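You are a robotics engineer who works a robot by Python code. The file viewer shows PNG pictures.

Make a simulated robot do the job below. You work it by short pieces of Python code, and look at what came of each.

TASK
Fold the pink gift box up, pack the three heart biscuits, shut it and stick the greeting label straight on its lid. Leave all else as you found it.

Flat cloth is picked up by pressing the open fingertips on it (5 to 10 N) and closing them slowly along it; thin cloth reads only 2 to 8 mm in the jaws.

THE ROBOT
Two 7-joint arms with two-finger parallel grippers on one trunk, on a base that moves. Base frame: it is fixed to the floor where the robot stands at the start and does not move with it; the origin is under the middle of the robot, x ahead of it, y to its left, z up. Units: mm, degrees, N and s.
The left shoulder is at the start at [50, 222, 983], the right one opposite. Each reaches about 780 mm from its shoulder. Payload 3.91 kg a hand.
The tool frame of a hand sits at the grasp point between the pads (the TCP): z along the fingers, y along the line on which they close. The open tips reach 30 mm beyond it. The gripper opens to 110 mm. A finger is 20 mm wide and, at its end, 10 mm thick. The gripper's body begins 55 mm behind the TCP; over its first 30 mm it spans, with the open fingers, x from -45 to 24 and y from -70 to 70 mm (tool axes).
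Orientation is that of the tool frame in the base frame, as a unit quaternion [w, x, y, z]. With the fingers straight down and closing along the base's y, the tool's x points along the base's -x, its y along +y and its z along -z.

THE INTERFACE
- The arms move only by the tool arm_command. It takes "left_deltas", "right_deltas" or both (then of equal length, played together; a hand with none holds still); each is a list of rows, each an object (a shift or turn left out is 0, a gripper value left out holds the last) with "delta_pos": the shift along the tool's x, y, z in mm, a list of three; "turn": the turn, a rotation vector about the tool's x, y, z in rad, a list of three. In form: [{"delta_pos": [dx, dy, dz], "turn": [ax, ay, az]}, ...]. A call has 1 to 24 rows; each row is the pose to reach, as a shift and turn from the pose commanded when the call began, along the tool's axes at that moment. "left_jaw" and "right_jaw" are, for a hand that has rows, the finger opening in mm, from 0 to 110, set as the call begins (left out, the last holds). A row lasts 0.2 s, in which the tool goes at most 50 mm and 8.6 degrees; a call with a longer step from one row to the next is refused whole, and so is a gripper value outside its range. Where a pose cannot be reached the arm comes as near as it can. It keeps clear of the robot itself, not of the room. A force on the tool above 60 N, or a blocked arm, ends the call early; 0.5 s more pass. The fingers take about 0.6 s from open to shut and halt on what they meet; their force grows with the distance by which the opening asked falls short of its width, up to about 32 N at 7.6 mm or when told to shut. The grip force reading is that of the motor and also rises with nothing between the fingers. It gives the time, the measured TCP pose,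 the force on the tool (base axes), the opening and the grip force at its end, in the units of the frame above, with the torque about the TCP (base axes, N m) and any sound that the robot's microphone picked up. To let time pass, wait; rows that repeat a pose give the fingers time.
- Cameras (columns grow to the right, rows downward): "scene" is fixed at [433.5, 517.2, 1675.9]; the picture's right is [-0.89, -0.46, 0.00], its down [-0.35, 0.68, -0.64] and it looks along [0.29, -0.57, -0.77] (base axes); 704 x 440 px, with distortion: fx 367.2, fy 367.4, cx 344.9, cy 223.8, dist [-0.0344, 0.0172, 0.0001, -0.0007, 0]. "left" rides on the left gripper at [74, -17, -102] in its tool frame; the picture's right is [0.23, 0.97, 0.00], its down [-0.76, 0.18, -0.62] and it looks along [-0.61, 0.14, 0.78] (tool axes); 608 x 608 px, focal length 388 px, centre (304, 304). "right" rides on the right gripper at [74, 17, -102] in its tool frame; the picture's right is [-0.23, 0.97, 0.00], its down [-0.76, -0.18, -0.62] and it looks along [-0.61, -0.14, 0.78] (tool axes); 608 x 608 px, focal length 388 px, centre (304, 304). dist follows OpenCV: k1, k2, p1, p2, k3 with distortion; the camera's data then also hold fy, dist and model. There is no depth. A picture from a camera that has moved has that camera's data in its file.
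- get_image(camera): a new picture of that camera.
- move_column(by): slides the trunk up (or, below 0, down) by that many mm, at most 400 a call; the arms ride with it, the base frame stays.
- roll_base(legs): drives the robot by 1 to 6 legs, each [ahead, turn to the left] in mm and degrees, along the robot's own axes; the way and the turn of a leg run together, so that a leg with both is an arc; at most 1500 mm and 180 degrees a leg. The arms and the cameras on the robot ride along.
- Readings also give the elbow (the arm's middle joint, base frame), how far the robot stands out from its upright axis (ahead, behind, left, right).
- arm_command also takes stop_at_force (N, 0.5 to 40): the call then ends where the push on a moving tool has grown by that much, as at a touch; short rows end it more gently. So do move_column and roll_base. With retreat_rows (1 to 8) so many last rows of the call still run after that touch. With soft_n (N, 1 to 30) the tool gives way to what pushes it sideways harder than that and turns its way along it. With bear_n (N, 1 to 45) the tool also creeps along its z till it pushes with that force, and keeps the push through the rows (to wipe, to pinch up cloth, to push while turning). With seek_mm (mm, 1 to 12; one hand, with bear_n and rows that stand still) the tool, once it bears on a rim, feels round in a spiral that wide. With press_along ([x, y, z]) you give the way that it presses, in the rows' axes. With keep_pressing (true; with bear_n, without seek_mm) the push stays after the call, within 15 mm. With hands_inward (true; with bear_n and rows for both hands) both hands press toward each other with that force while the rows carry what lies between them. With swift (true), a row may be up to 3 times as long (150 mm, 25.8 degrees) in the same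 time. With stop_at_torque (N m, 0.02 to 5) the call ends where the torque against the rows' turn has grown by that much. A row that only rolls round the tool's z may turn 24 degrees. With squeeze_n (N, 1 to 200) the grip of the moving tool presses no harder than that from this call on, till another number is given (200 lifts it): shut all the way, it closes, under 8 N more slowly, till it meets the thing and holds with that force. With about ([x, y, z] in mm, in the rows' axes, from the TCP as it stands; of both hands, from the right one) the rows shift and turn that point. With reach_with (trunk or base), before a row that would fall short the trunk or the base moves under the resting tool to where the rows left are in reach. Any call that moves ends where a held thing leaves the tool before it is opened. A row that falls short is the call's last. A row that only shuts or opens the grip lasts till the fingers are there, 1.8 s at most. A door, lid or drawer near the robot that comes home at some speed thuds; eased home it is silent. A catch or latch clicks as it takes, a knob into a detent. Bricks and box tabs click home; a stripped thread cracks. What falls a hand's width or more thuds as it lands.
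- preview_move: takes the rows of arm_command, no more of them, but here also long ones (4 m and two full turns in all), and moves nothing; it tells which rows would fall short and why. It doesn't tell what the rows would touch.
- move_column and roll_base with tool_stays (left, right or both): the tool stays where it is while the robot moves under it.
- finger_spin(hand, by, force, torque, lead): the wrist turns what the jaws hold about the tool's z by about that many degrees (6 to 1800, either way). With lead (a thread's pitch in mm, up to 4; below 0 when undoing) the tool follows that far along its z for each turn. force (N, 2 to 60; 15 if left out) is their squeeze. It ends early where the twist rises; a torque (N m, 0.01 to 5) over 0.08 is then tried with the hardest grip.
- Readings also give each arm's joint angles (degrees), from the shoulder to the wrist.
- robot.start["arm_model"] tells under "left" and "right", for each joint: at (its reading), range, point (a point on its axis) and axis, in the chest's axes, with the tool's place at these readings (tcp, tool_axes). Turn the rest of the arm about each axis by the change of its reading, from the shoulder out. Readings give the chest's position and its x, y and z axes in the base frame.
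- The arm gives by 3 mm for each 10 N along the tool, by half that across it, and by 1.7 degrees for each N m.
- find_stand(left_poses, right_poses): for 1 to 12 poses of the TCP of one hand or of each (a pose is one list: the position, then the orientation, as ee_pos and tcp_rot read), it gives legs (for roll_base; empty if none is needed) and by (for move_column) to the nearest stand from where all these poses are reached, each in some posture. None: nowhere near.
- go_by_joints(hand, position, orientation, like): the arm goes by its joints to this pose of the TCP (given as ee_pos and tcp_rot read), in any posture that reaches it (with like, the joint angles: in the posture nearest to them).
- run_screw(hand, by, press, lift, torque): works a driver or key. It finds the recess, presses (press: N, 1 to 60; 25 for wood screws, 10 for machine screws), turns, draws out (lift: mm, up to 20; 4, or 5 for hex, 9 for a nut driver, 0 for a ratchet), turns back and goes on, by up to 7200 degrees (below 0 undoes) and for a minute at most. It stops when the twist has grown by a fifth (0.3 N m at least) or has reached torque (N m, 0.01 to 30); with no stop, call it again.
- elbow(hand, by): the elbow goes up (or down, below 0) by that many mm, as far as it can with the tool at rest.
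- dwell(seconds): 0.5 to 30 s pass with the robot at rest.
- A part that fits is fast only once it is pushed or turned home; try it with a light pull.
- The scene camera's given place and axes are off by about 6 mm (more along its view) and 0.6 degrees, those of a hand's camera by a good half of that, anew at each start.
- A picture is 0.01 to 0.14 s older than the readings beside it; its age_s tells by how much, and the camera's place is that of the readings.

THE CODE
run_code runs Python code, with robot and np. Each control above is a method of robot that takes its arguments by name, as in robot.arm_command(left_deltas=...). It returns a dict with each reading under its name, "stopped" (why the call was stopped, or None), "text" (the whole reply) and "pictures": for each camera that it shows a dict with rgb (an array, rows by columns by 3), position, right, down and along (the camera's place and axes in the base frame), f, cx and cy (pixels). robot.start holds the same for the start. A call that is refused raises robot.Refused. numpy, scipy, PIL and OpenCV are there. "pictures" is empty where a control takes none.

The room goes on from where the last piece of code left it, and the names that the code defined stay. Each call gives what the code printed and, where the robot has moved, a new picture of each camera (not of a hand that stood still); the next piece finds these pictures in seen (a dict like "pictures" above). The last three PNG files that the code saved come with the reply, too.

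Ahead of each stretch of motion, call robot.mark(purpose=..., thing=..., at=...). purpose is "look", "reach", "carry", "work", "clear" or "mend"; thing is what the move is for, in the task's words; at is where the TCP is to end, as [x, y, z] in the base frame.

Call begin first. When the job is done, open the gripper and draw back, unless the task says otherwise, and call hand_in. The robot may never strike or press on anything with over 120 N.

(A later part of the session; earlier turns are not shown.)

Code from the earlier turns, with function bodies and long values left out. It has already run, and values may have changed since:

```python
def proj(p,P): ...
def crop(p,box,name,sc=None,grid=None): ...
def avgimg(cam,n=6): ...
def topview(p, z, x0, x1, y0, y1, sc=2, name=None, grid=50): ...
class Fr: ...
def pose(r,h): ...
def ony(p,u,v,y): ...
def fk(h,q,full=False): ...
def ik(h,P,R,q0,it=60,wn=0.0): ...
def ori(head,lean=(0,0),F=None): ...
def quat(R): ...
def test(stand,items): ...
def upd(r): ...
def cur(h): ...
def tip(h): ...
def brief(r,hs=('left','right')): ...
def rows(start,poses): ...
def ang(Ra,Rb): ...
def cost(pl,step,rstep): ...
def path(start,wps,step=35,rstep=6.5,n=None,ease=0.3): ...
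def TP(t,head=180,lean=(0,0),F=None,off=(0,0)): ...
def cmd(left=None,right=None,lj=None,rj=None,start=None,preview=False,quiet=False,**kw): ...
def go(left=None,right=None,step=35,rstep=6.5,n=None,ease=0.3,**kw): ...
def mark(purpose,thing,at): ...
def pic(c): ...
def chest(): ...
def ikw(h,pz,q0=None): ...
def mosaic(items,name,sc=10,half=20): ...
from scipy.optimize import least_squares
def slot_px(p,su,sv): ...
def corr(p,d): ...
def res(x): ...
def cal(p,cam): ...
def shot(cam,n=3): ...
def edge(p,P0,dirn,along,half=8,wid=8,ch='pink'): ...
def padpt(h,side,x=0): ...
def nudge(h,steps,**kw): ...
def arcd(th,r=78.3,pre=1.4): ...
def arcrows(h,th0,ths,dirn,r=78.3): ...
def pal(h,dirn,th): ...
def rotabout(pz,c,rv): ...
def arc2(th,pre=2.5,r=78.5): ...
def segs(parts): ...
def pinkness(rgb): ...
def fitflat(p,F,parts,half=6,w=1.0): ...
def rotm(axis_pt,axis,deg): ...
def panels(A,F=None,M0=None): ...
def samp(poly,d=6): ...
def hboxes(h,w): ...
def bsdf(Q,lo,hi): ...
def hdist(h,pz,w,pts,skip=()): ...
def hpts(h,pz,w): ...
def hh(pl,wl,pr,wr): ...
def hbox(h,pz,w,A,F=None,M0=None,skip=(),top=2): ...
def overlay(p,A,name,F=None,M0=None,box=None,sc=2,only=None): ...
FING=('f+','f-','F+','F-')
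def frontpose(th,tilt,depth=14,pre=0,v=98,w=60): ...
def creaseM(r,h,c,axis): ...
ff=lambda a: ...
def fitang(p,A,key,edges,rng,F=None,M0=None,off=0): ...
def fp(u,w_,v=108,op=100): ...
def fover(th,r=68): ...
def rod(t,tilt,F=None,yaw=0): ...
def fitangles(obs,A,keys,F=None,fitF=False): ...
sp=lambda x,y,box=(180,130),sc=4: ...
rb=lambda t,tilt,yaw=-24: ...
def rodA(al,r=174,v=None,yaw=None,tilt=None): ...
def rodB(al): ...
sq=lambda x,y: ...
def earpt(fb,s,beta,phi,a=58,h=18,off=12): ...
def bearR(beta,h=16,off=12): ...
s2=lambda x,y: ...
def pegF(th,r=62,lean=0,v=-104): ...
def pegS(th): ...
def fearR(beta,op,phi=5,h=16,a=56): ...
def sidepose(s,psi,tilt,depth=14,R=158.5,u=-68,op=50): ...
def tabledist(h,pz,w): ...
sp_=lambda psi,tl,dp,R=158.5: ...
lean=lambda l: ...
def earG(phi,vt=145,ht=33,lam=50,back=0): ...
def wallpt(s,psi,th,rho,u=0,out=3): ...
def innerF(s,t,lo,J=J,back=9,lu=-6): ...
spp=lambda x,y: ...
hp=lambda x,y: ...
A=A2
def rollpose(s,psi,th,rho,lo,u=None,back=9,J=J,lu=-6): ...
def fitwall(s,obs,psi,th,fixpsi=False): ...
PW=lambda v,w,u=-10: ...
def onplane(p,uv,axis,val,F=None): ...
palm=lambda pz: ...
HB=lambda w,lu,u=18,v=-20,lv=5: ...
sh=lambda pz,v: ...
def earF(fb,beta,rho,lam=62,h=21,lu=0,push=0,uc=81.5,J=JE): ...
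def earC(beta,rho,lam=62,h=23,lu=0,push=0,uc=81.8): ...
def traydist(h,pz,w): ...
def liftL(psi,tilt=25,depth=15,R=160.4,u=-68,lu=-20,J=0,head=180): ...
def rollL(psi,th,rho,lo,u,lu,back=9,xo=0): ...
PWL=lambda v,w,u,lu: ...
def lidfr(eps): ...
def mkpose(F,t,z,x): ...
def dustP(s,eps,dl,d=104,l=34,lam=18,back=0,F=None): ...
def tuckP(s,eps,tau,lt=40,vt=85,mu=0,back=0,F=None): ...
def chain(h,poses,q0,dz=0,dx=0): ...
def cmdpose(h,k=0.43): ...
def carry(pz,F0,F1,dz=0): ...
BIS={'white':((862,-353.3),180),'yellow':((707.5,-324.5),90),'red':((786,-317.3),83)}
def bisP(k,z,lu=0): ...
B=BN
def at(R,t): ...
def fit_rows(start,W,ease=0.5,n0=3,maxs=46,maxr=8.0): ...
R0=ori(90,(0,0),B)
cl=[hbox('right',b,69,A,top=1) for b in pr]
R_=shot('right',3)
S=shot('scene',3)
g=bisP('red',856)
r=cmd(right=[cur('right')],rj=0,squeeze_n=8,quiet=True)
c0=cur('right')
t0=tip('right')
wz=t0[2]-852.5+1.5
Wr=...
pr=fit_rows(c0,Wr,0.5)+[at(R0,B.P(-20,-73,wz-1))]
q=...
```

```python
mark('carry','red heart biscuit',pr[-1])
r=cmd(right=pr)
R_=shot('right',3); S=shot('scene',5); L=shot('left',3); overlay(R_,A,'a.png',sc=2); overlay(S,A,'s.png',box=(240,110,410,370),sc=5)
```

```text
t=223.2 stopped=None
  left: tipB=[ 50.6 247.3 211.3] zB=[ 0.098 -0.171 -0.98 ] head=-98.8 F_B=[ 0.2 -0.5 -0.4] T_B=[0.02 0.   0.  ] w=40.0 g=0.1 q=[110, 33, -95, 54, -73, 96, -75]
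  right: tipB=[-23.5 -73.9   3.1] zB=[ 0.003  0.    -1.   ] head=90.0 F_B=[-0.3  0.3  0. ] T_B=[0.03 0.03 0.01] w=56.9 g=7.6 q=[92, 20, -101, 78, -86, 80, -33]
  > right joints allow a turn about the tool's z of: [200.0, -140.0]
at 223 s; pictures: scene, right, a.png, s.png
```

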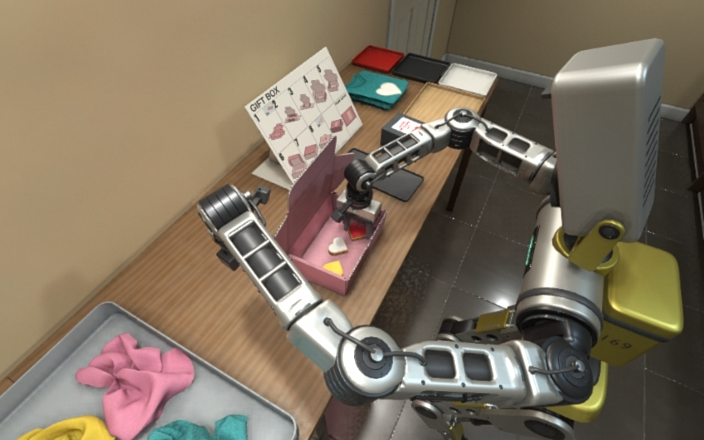

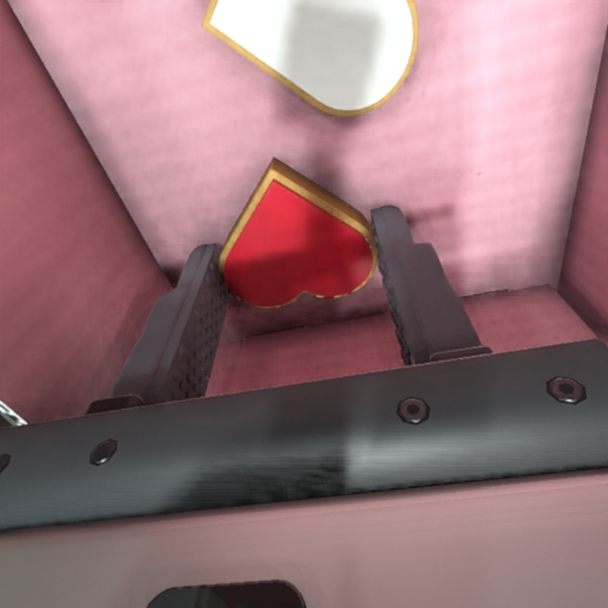

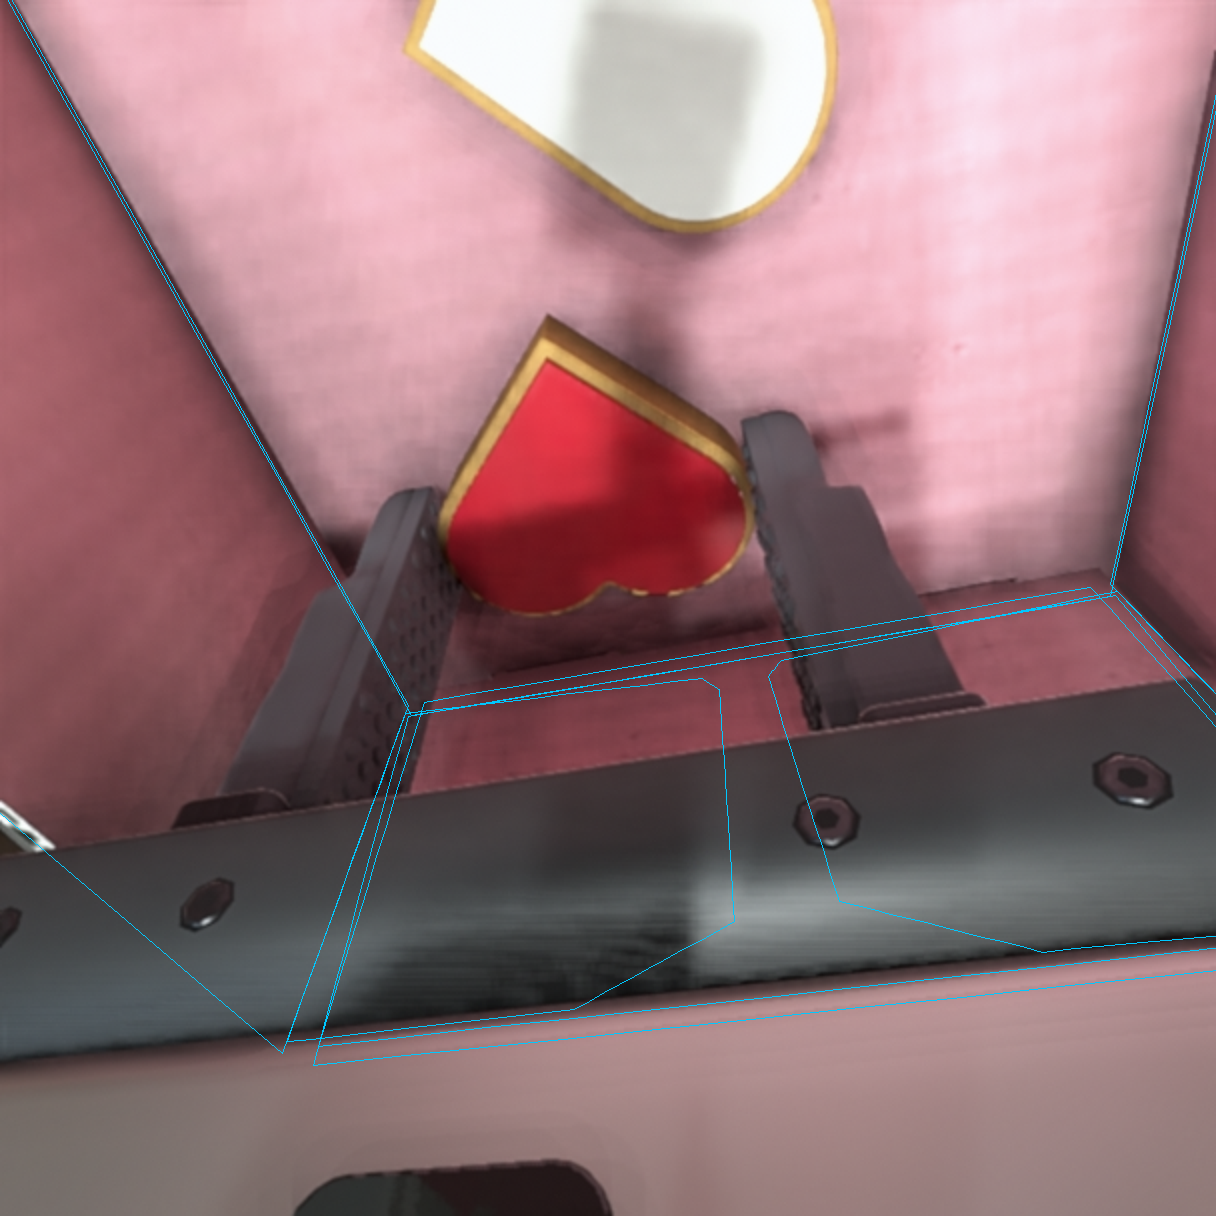

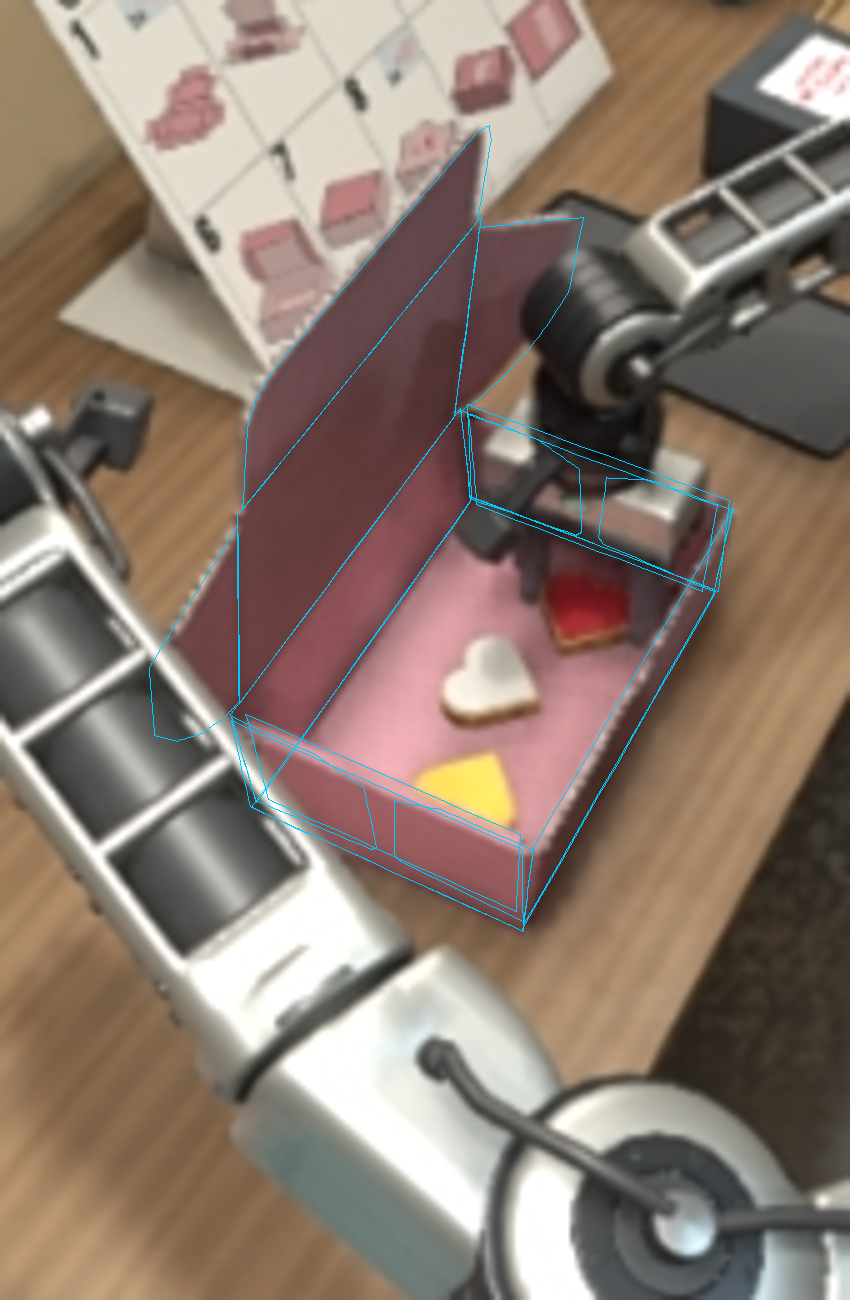

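```python
A.update(lid=10,dustR=24)
DP=dict(d=111,l=34,lam=9)
c0=cur('right'); l0=cur('left')
gR=dustP(-1,83,24,back=45,**DP); gL=dustP(1,83,0,back=45,**DP)
Wr=[at(R0,B.P(-24,-73,45)),at(R0,B.P(-36,-85,112)),TP((-34,-135,200),80,(-4,-4)),TP((5,-152,246),72,(-7,-7)),gR]
pr=[c0]+fit_rows(c0,Wr,0.3); n=len(pr)
pl=[l0]*(n-8)+path(l0,[TP((58,205,245),268,(-6,9)),gL],n=8,ease=0.5)
q=None;q2=None
for a,b in zip(pl,pr):
    q,e1,_=ikw('right',b,q); q2,e2,_=ikw('left',a,q2)
    print(B.inv(b[0]+30*b[1][:,2]).round(0),hbox('right',b,69,A,top=2),q.round(),round(e1,1),'|',hbox('left',a,40,A,top=1),q2.round(),round(e2,1),hh(a,40,b,69)[0])
cmd(left=pl,right=pr,preview=True);
```

```text
[-24. -74.   3.] base/f-:3.0 front/F-:7.7 [  92.   20. -100.   78.  -87.   81.  -33.] 0.0 | dustL/f-:55.3 [ 114.   33. -104.   55.  -66.   93.  -76.] 0.0 215.5
[-24. -73.  26.] front/F-:9.2 dustR/body:21.2 [  95.   20. -100.   78.  -84.   83.  -33.] 0.0 | dustL/f-:55.3 [ 115.   33. -104.   55.  -66.   92.  -76.] 0.0 207.2
[-24. -73.  52.] front/F-:11.0 dustR/body:18.7 [  99.   20. -101.   78.  -80.   84.  -33.] 0.0 | dustL/f-:55.3 [ 115.   33. -104.   55.  -66.   92.  -76.] 0.0 195.1
[-31. -78.  84.] front/f-:10.9 dustR/body:21.1 [ 104.   21. -102.   80.  -76.   85.  -33.] 0.0 | dustL/f-:53.5 [ 115.   31. -105.   53.  -65.   93.  -75.] 0.0 179.8
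[-36. -87. 119.] dustR/body:22.4 tuck/body:25.4 [ 109.   23. -103.   82.  -72.   87.  -33.] 0.0 | dustL/f-:52.3 [ 116.   29. -106.   51.  -64.   94.  -74.] 0.0 168.2
[ -35. -107.  155.] tuck/body:21.6 lid/body:33.4 [ 114.   27. -104.   83.  -69.   88.  -32.] 0.0 | dustL/f-:52.3 [ 117.   27. -106.   49.  -63.   94.  -72.] 0.0 169.2
[ -34. -130.  189.] tuck/body:27.7 dustR/F+:40.0 [ 118.   30. -104.   83.  -67.   89.  -31.] 0.0 | dustL/f-:50.9 [ 118.   24. -106.   47.  -62.   95.  -69.] 0.0 175.6
[ -25. -144.  223.] dustR/f+:36.1 tuck/body:48.5 [ 122.   31. -105.   80.  -64.   90.  -30.] 0.0 | dustL/f-:45.6 [ 117.   22. -106.   47.  -63.   94.  -66.] 0.0 175.2
[   0. -152.  245.] dustR/f+:42.4 tuck/f+:50.8 [ 122.   29. -105.   71.  -63.   91.  -32.] 0.0 | dustL/f-:38.9 [ 117.   21. -105.   47.  -63.   93.  -64.] 0.0 165.1
[  23. -151.  243.] dustR/f+:39.3 lid/f+:46.1 [ 120.   27. -103.   66.  -65.   90.  -31.] 0.0 | dustL/f-:32.6 [ 116.   20. -104.   48.  -64.   93.  -63.] 0.0 154.9
[  47. -149.  230.] dustR/f+:39.1 tuck/body:45.7 [ 116.   26. -101.   62.  -69.   88.  -30.] 0.0 | dustL/f-:27.6 [ 115.   19. -104.   48.  -64.   92.  -61.] 0.0 148.0
every row is in reach
at 223 s; pictures: scene
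```

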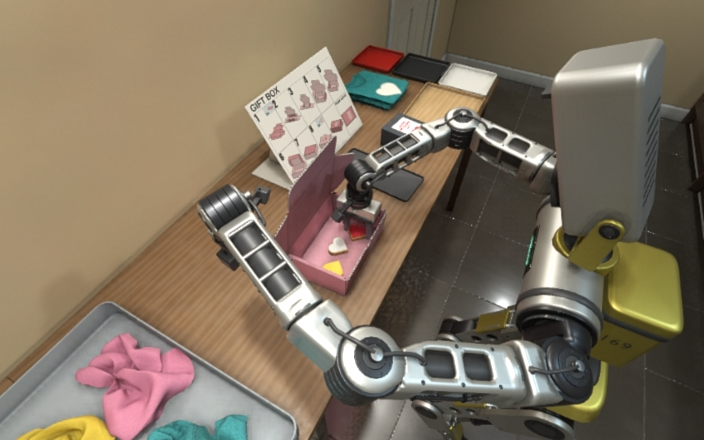

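```python
Wr=[at(R0,B.P(-22,-73,45)),at(R0,B.P(-33,-83,112)),TP((-34,-135,200),80,(-4,-4)),TP((5,-152,246),72,(-7,-7)),gR]
pr=[c0]+path(c0,Wr,n=12,ease=0.45); n=len(pr)
pl=[l0]*(n-8)+path(l0,[TP((58,205,245),268,(-6,9)),gL],n=8,ease=0.5)
mark('reach','dust flaps of the lid of the pink gift box',dustP(-1,83,24,**DP))
r=cmd(left=pl,right=pr,rj=68)
R_=shot('right',3); S=shot('scene',5); L=shot('left',3)
overlay(R_,A,'r.png',sc=2); overlay(L,A,'l.png',sc=2); overlay(S,A,'s.png',box=(240,110,410,370),sc=5)
```

```text
t=226.5 stopped=None
  left: tipB=[ 63.5 154.1 231.6] zB=[ 0.123 -0.153 -0.981] head=-91.1 F_B=[0.  0.  0.4] T_B=[0.   0.01 0.03] w=40.0 g=0.1 q=[111, 20, -94, 48, -73, 95, -60]
  right: tipB=[  49.8 -149.8  229.2] zB=[ 0.179  0.141 -0.974] head=67.1 F_B=[ 0.2 -0.2  0.9] T_B=[-0.01  0.    0.02] w=67.7 g=0.0 q=[111, 26, -91, 61, -77, 93, -30]
  > left joints allow a turn about the tool's z of: [110.0, -240.0]
  > right joints allow a turn about the tool's z of: [200.0, -140.0]
at 226 s; pictures: scene, right, left, r.png, l.png, s.png
```

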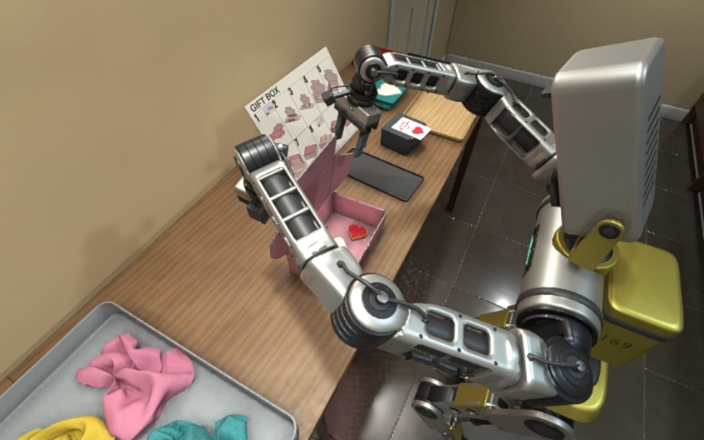

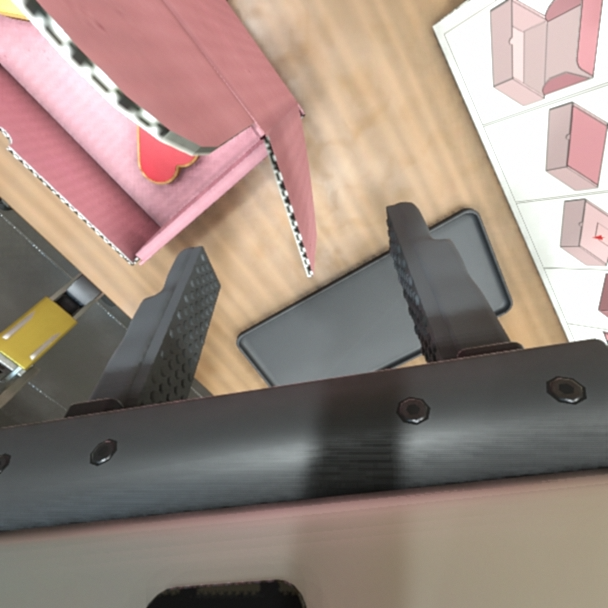

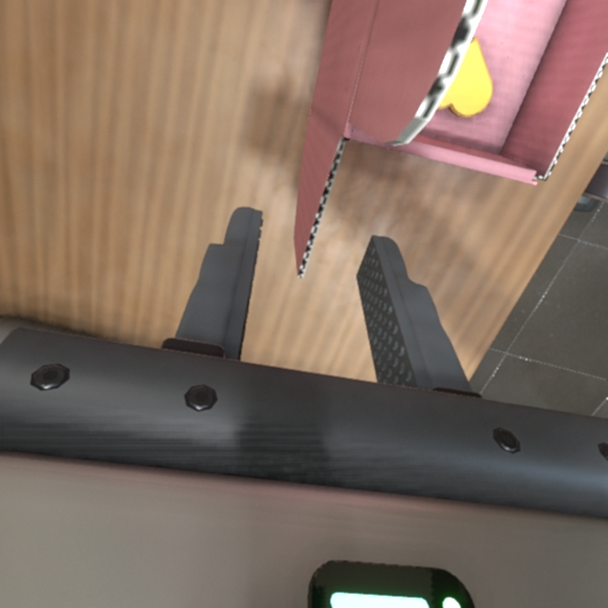

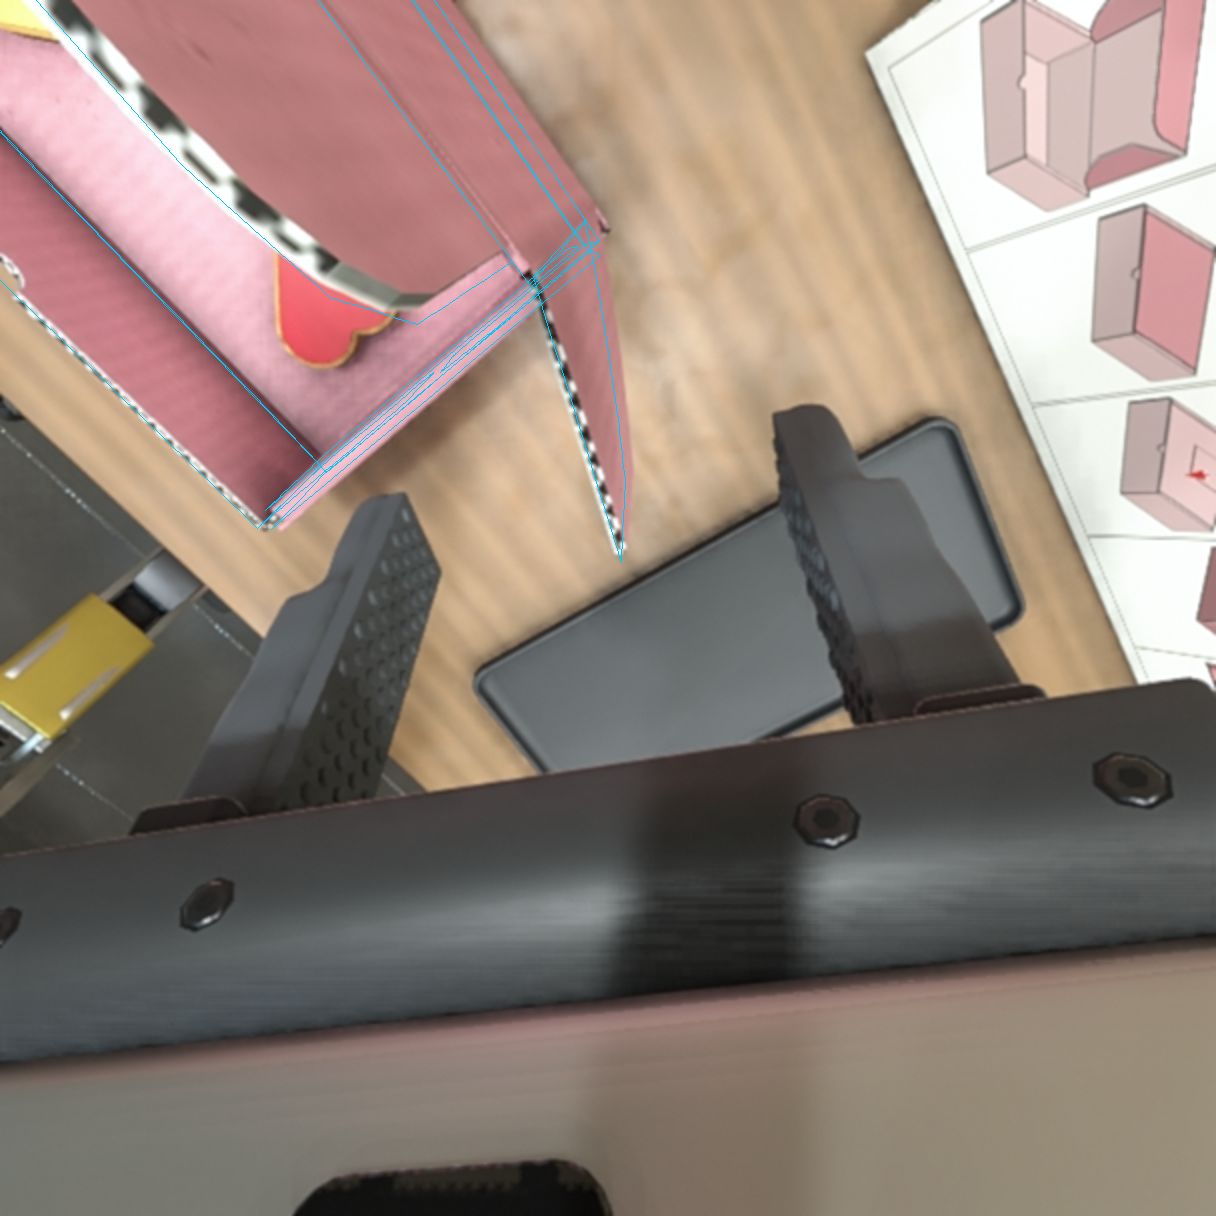

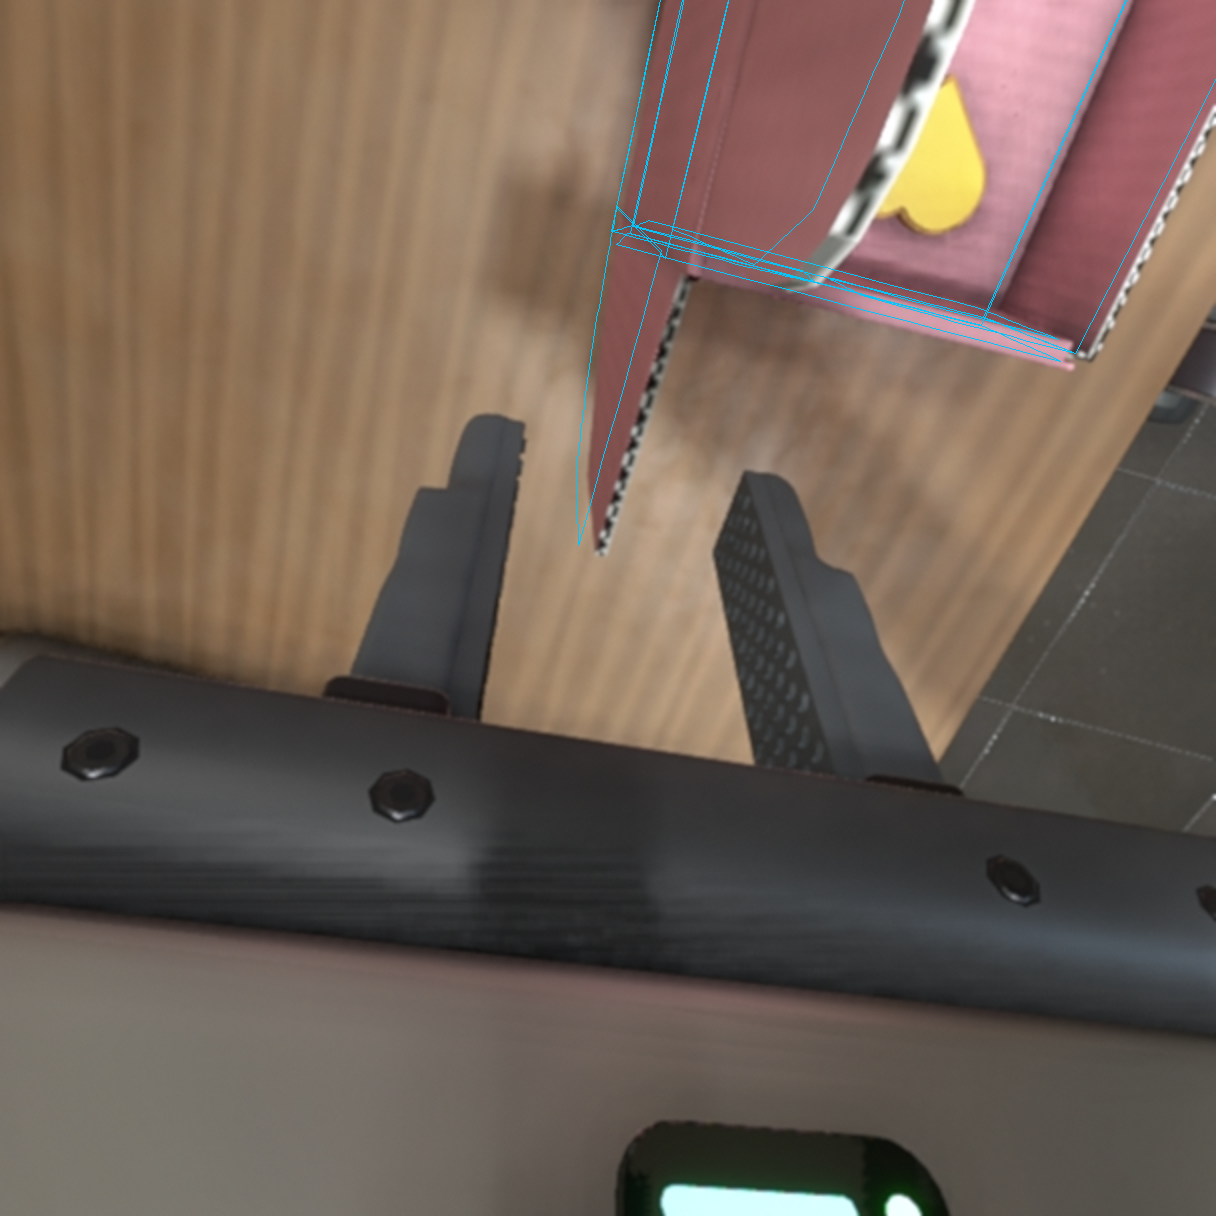

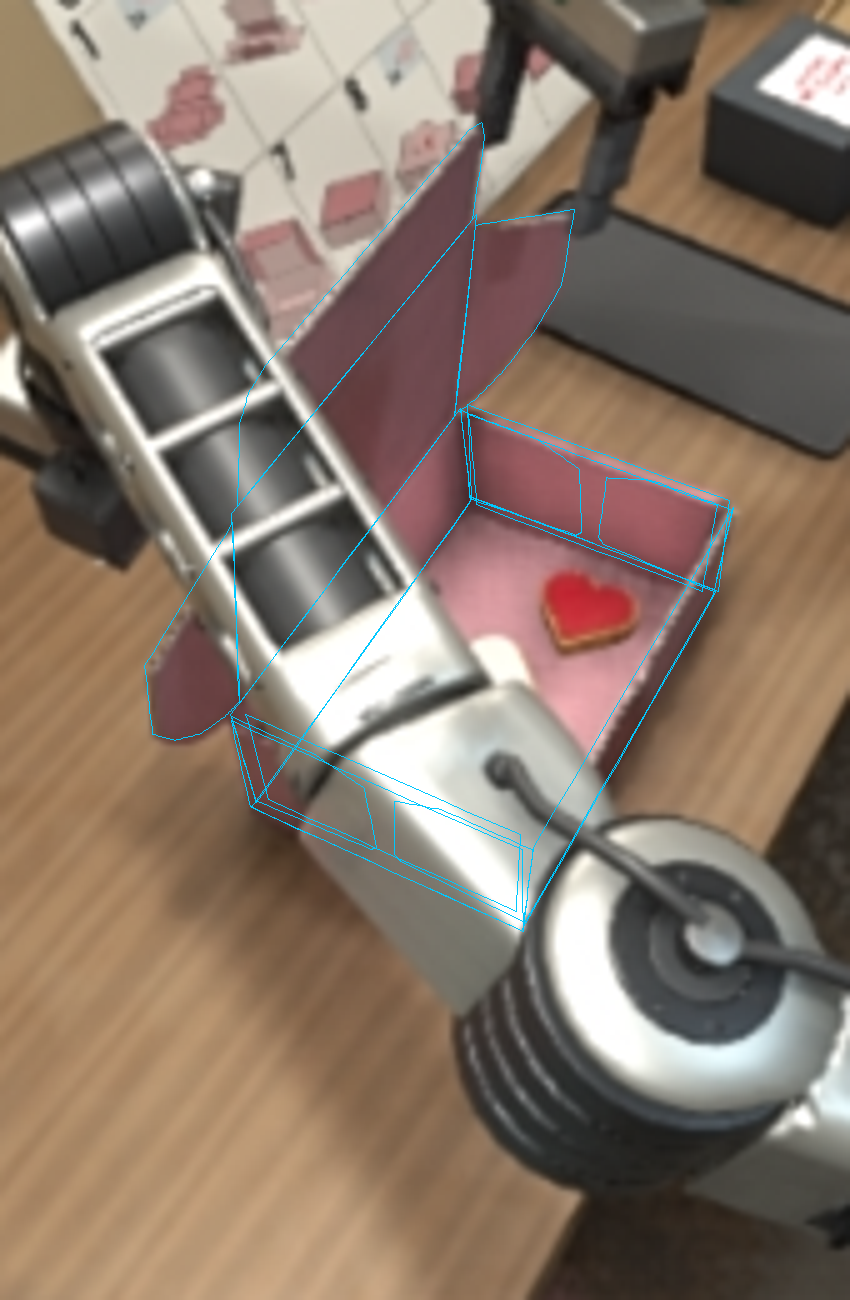

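```python
oR=[(R_,'dustR',5,hp(620,553)),(R_,'dustR',6,hp(530,273)),(R_,'back',1,hp(603,230)),(R_,'front',3,hp(263,526))]
oL=[(L,'dustL',5,hp(602,552)),(L,'dustL',6,hp(690,278)),(L,'front',2,hp(1091,357))]
spp=lambda x,y:sp(x,y,(240,110),5)
oS=[(S,'dustR',5,spp(572,214)),(S,'dustR',6,spp(474,224)),(S,'dustL',5,spp(148,667)),(S,'dustL',4,spp(153,735)),(S,'sideR',3,spp(728,503))]
A2,F2=fitangles(oR+oL+oS,{**A,'dustL':0},['lid','dustR','back','front'],fitF=True); print(F2.o,F2.a)
def fitown(obs,keys):
    def mk(x): o=F2.P(x[-2],x[-1],0); return {**A2,**dict(zip(keys,x))},Fr(o[0],o[1],F2.o[2],F2.a)
    def rs(x):
        a,F=mk(x); Pn=panels(a,F); return np.r_[np.concatenate([proj(p,Pn[n][i])[0]-np.array(uv) for p,n,i,uv in obs]),(x[0]-A2['lid'])*3]
    s=least_squares(rs,[A2.get(k,0)+.1 for k in keys]+[0,0]); print(s.x.round(1),s.fun.round(1)); return mk(s.x)
AR,FR=fitown(oR,['lid','dustR']); AL,FL=fitown(oL,['lid','dustL'])
overlay(R_,AR,'r.png',F=FR,sc=2); overlay(L,AL,'l.png',F=FL,sc=2)
```

```text
{'lid': np.float64(13.7), 'dustR': np.float64(24.6), 'back': np.float64(84.7), 'front': np.float64(86.5)} [-2.5  0.5  1.3] res [-0.   0.1 -2.9 -2.   0.1 -0.7 -0.5  1.7  0.1  2.7 -0.7 -4.3 -0.8 -2.1
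 -0.1 -0.3  0.1  1.   1.4  1.6  1.3  1.5  0.3 -0.9]
[722.52389714  -4.54807283 851.7       ] 1.2555513891610328
[13.7 25.1  0.4 -0.6] [ 0.1  0.8 -0.8 -1.2  1.1 -0.3  0.5  2.1  0. ]
[13.7 -0.7 -0.8  0.7] [-0.7  3.9  0.5 -1.9 -0.2 -0.9 -0.2]
at 226 s; pictures: r.png, l.png
```

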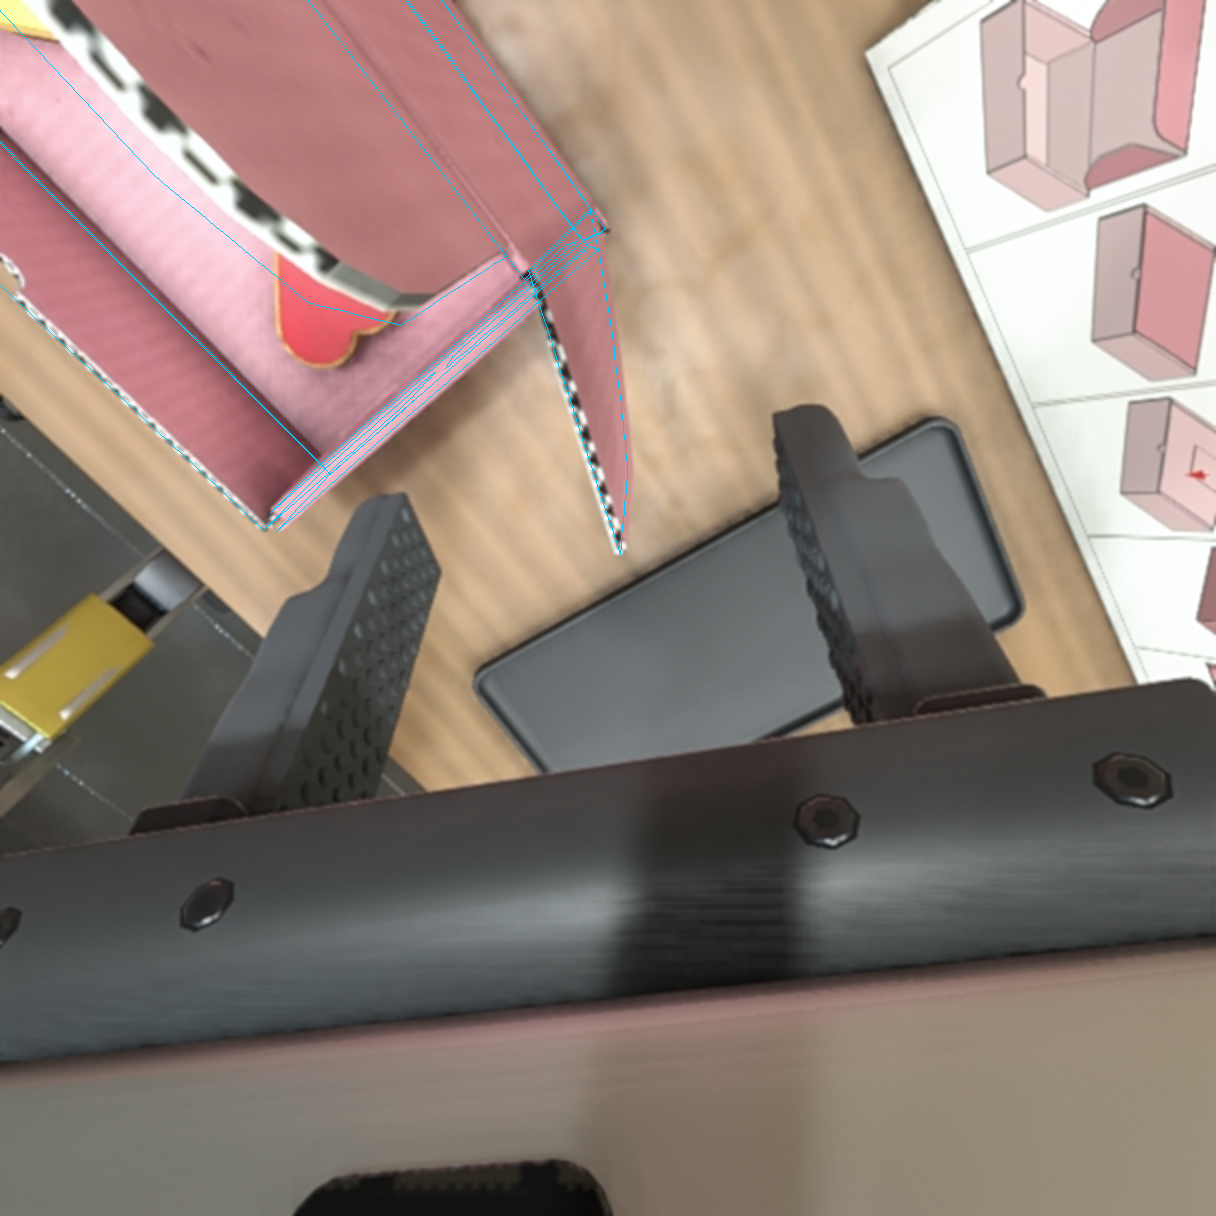

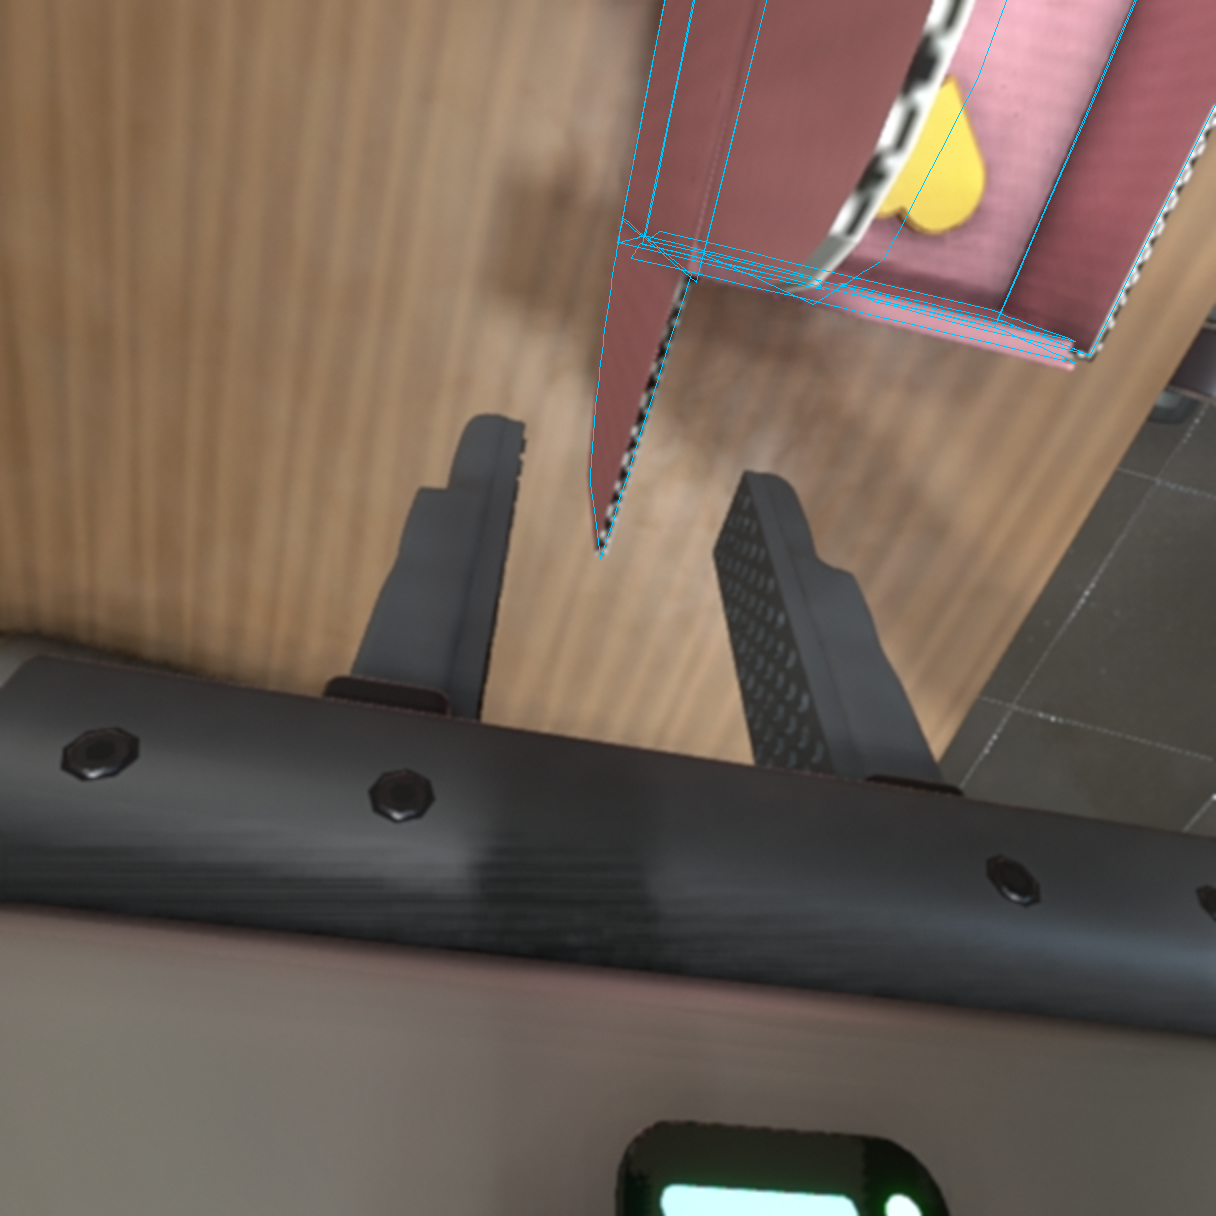

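```python
B=F2; A={**A2,'dustL':0,'tuck':0}
HU=79.5+77.8*np.cos(np.radians(A['back'])); HW=77.8*np.sin(np.radians(A['back'])); E0=180-A['back']-A['lid']; print(HU,HW,E0)
gL=dustP(1,E0,0,F=FL,**DP); gR=dustP(-1,E0,25,F=FR,**DP)
print(hbox('left',gL,36,A,skip=FING,top=2),hbox('right',gR,36,A,skip=FING,top=2))
r=cmd(left=path(cur('left'),[gL],n=4,ease=0.5),right=path(cur('right'),[gR],n=4,ease=0.5),lj=30,rj=30,squeeze_n=200)
r=cmd(left=[cur('left')],right=[cur('right')],lj=0,rj=0)
for h,g in (('left',gL),('right',gR)): print(h,(g[1].T@(cur(h)[0]-g[0])).round(1))
R_=shot('right',3); L=shot('left',3)
overlay(R_,AR,'r.png',F=FR,sc=2); overlay(L,AL,'l.png',F=FL,sc=2)
```

```text
86.73550056883695 77.46281386264224 81.59114304410318
tuck/cam:13.0 lid/body:51.0 tuck/cam:15.2 lid/body:50.8
t=227.7 stopped=None
  left: tipB=[ 69.1 146.6 187.7] zB=[ 0.147 -0.16  -0.976] head=-91.1 F_B=[ 1.1 -0.1 -0.9] T_B=[ 0.02 -0.02  0.01] w=29.5 g=0.0 q=[108, 24, -95, 58, -75, 88, -54]
  right: tipB=[  55.8 -143.3  186.5] zB=[ 0.213  0.141 -0.967] head=66.6 F_B=[-0.2  0.4 -0.5] T_B=[ 0.01 -0.    0.02] w=29.9 g=0.0 q=[108, 28, -94, 66, -79, 86, -28]
  > left joints allow a turn about the tool's z of: [110.0, -230.0]
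  > right joints allow a turn about the tool's z of: [200.0, -140.0]
t=228.6 stopped=None
  left: tipB=[ 69.3 146.3 188. ] zB=[ 0.148 -0.161 -0.976] head=-91.3 F_B=[ 0.7 -0.6  0.5] T_B=[-0.01 -0.06  0.  ] w=1.9 g=32.3 q=[108, 24, -95, 58, -75, 88, -54]
  right: tipB=[  55.6 -142.9  186.1] zB=[ 0.209  0.141 -0.968] head=66.7 F_B=[0.3 1.5 0.5] T_B=[-0.05 -0.01  0.04] w=2.2 g=31.9 q=[108, 28, -94, 66, -79, 86, -28]
  > left joints allow a turn about the tool's z of: [110.0, -230.0]
  > right joints allow a turn about the tool's z of: [200.0, -140.0]
left [ 0.3  0.4 -0.7]
right [ 0.3 -1.  -1. ]
at 229 s; pictures: scene, right, left, r.png, l.png
```

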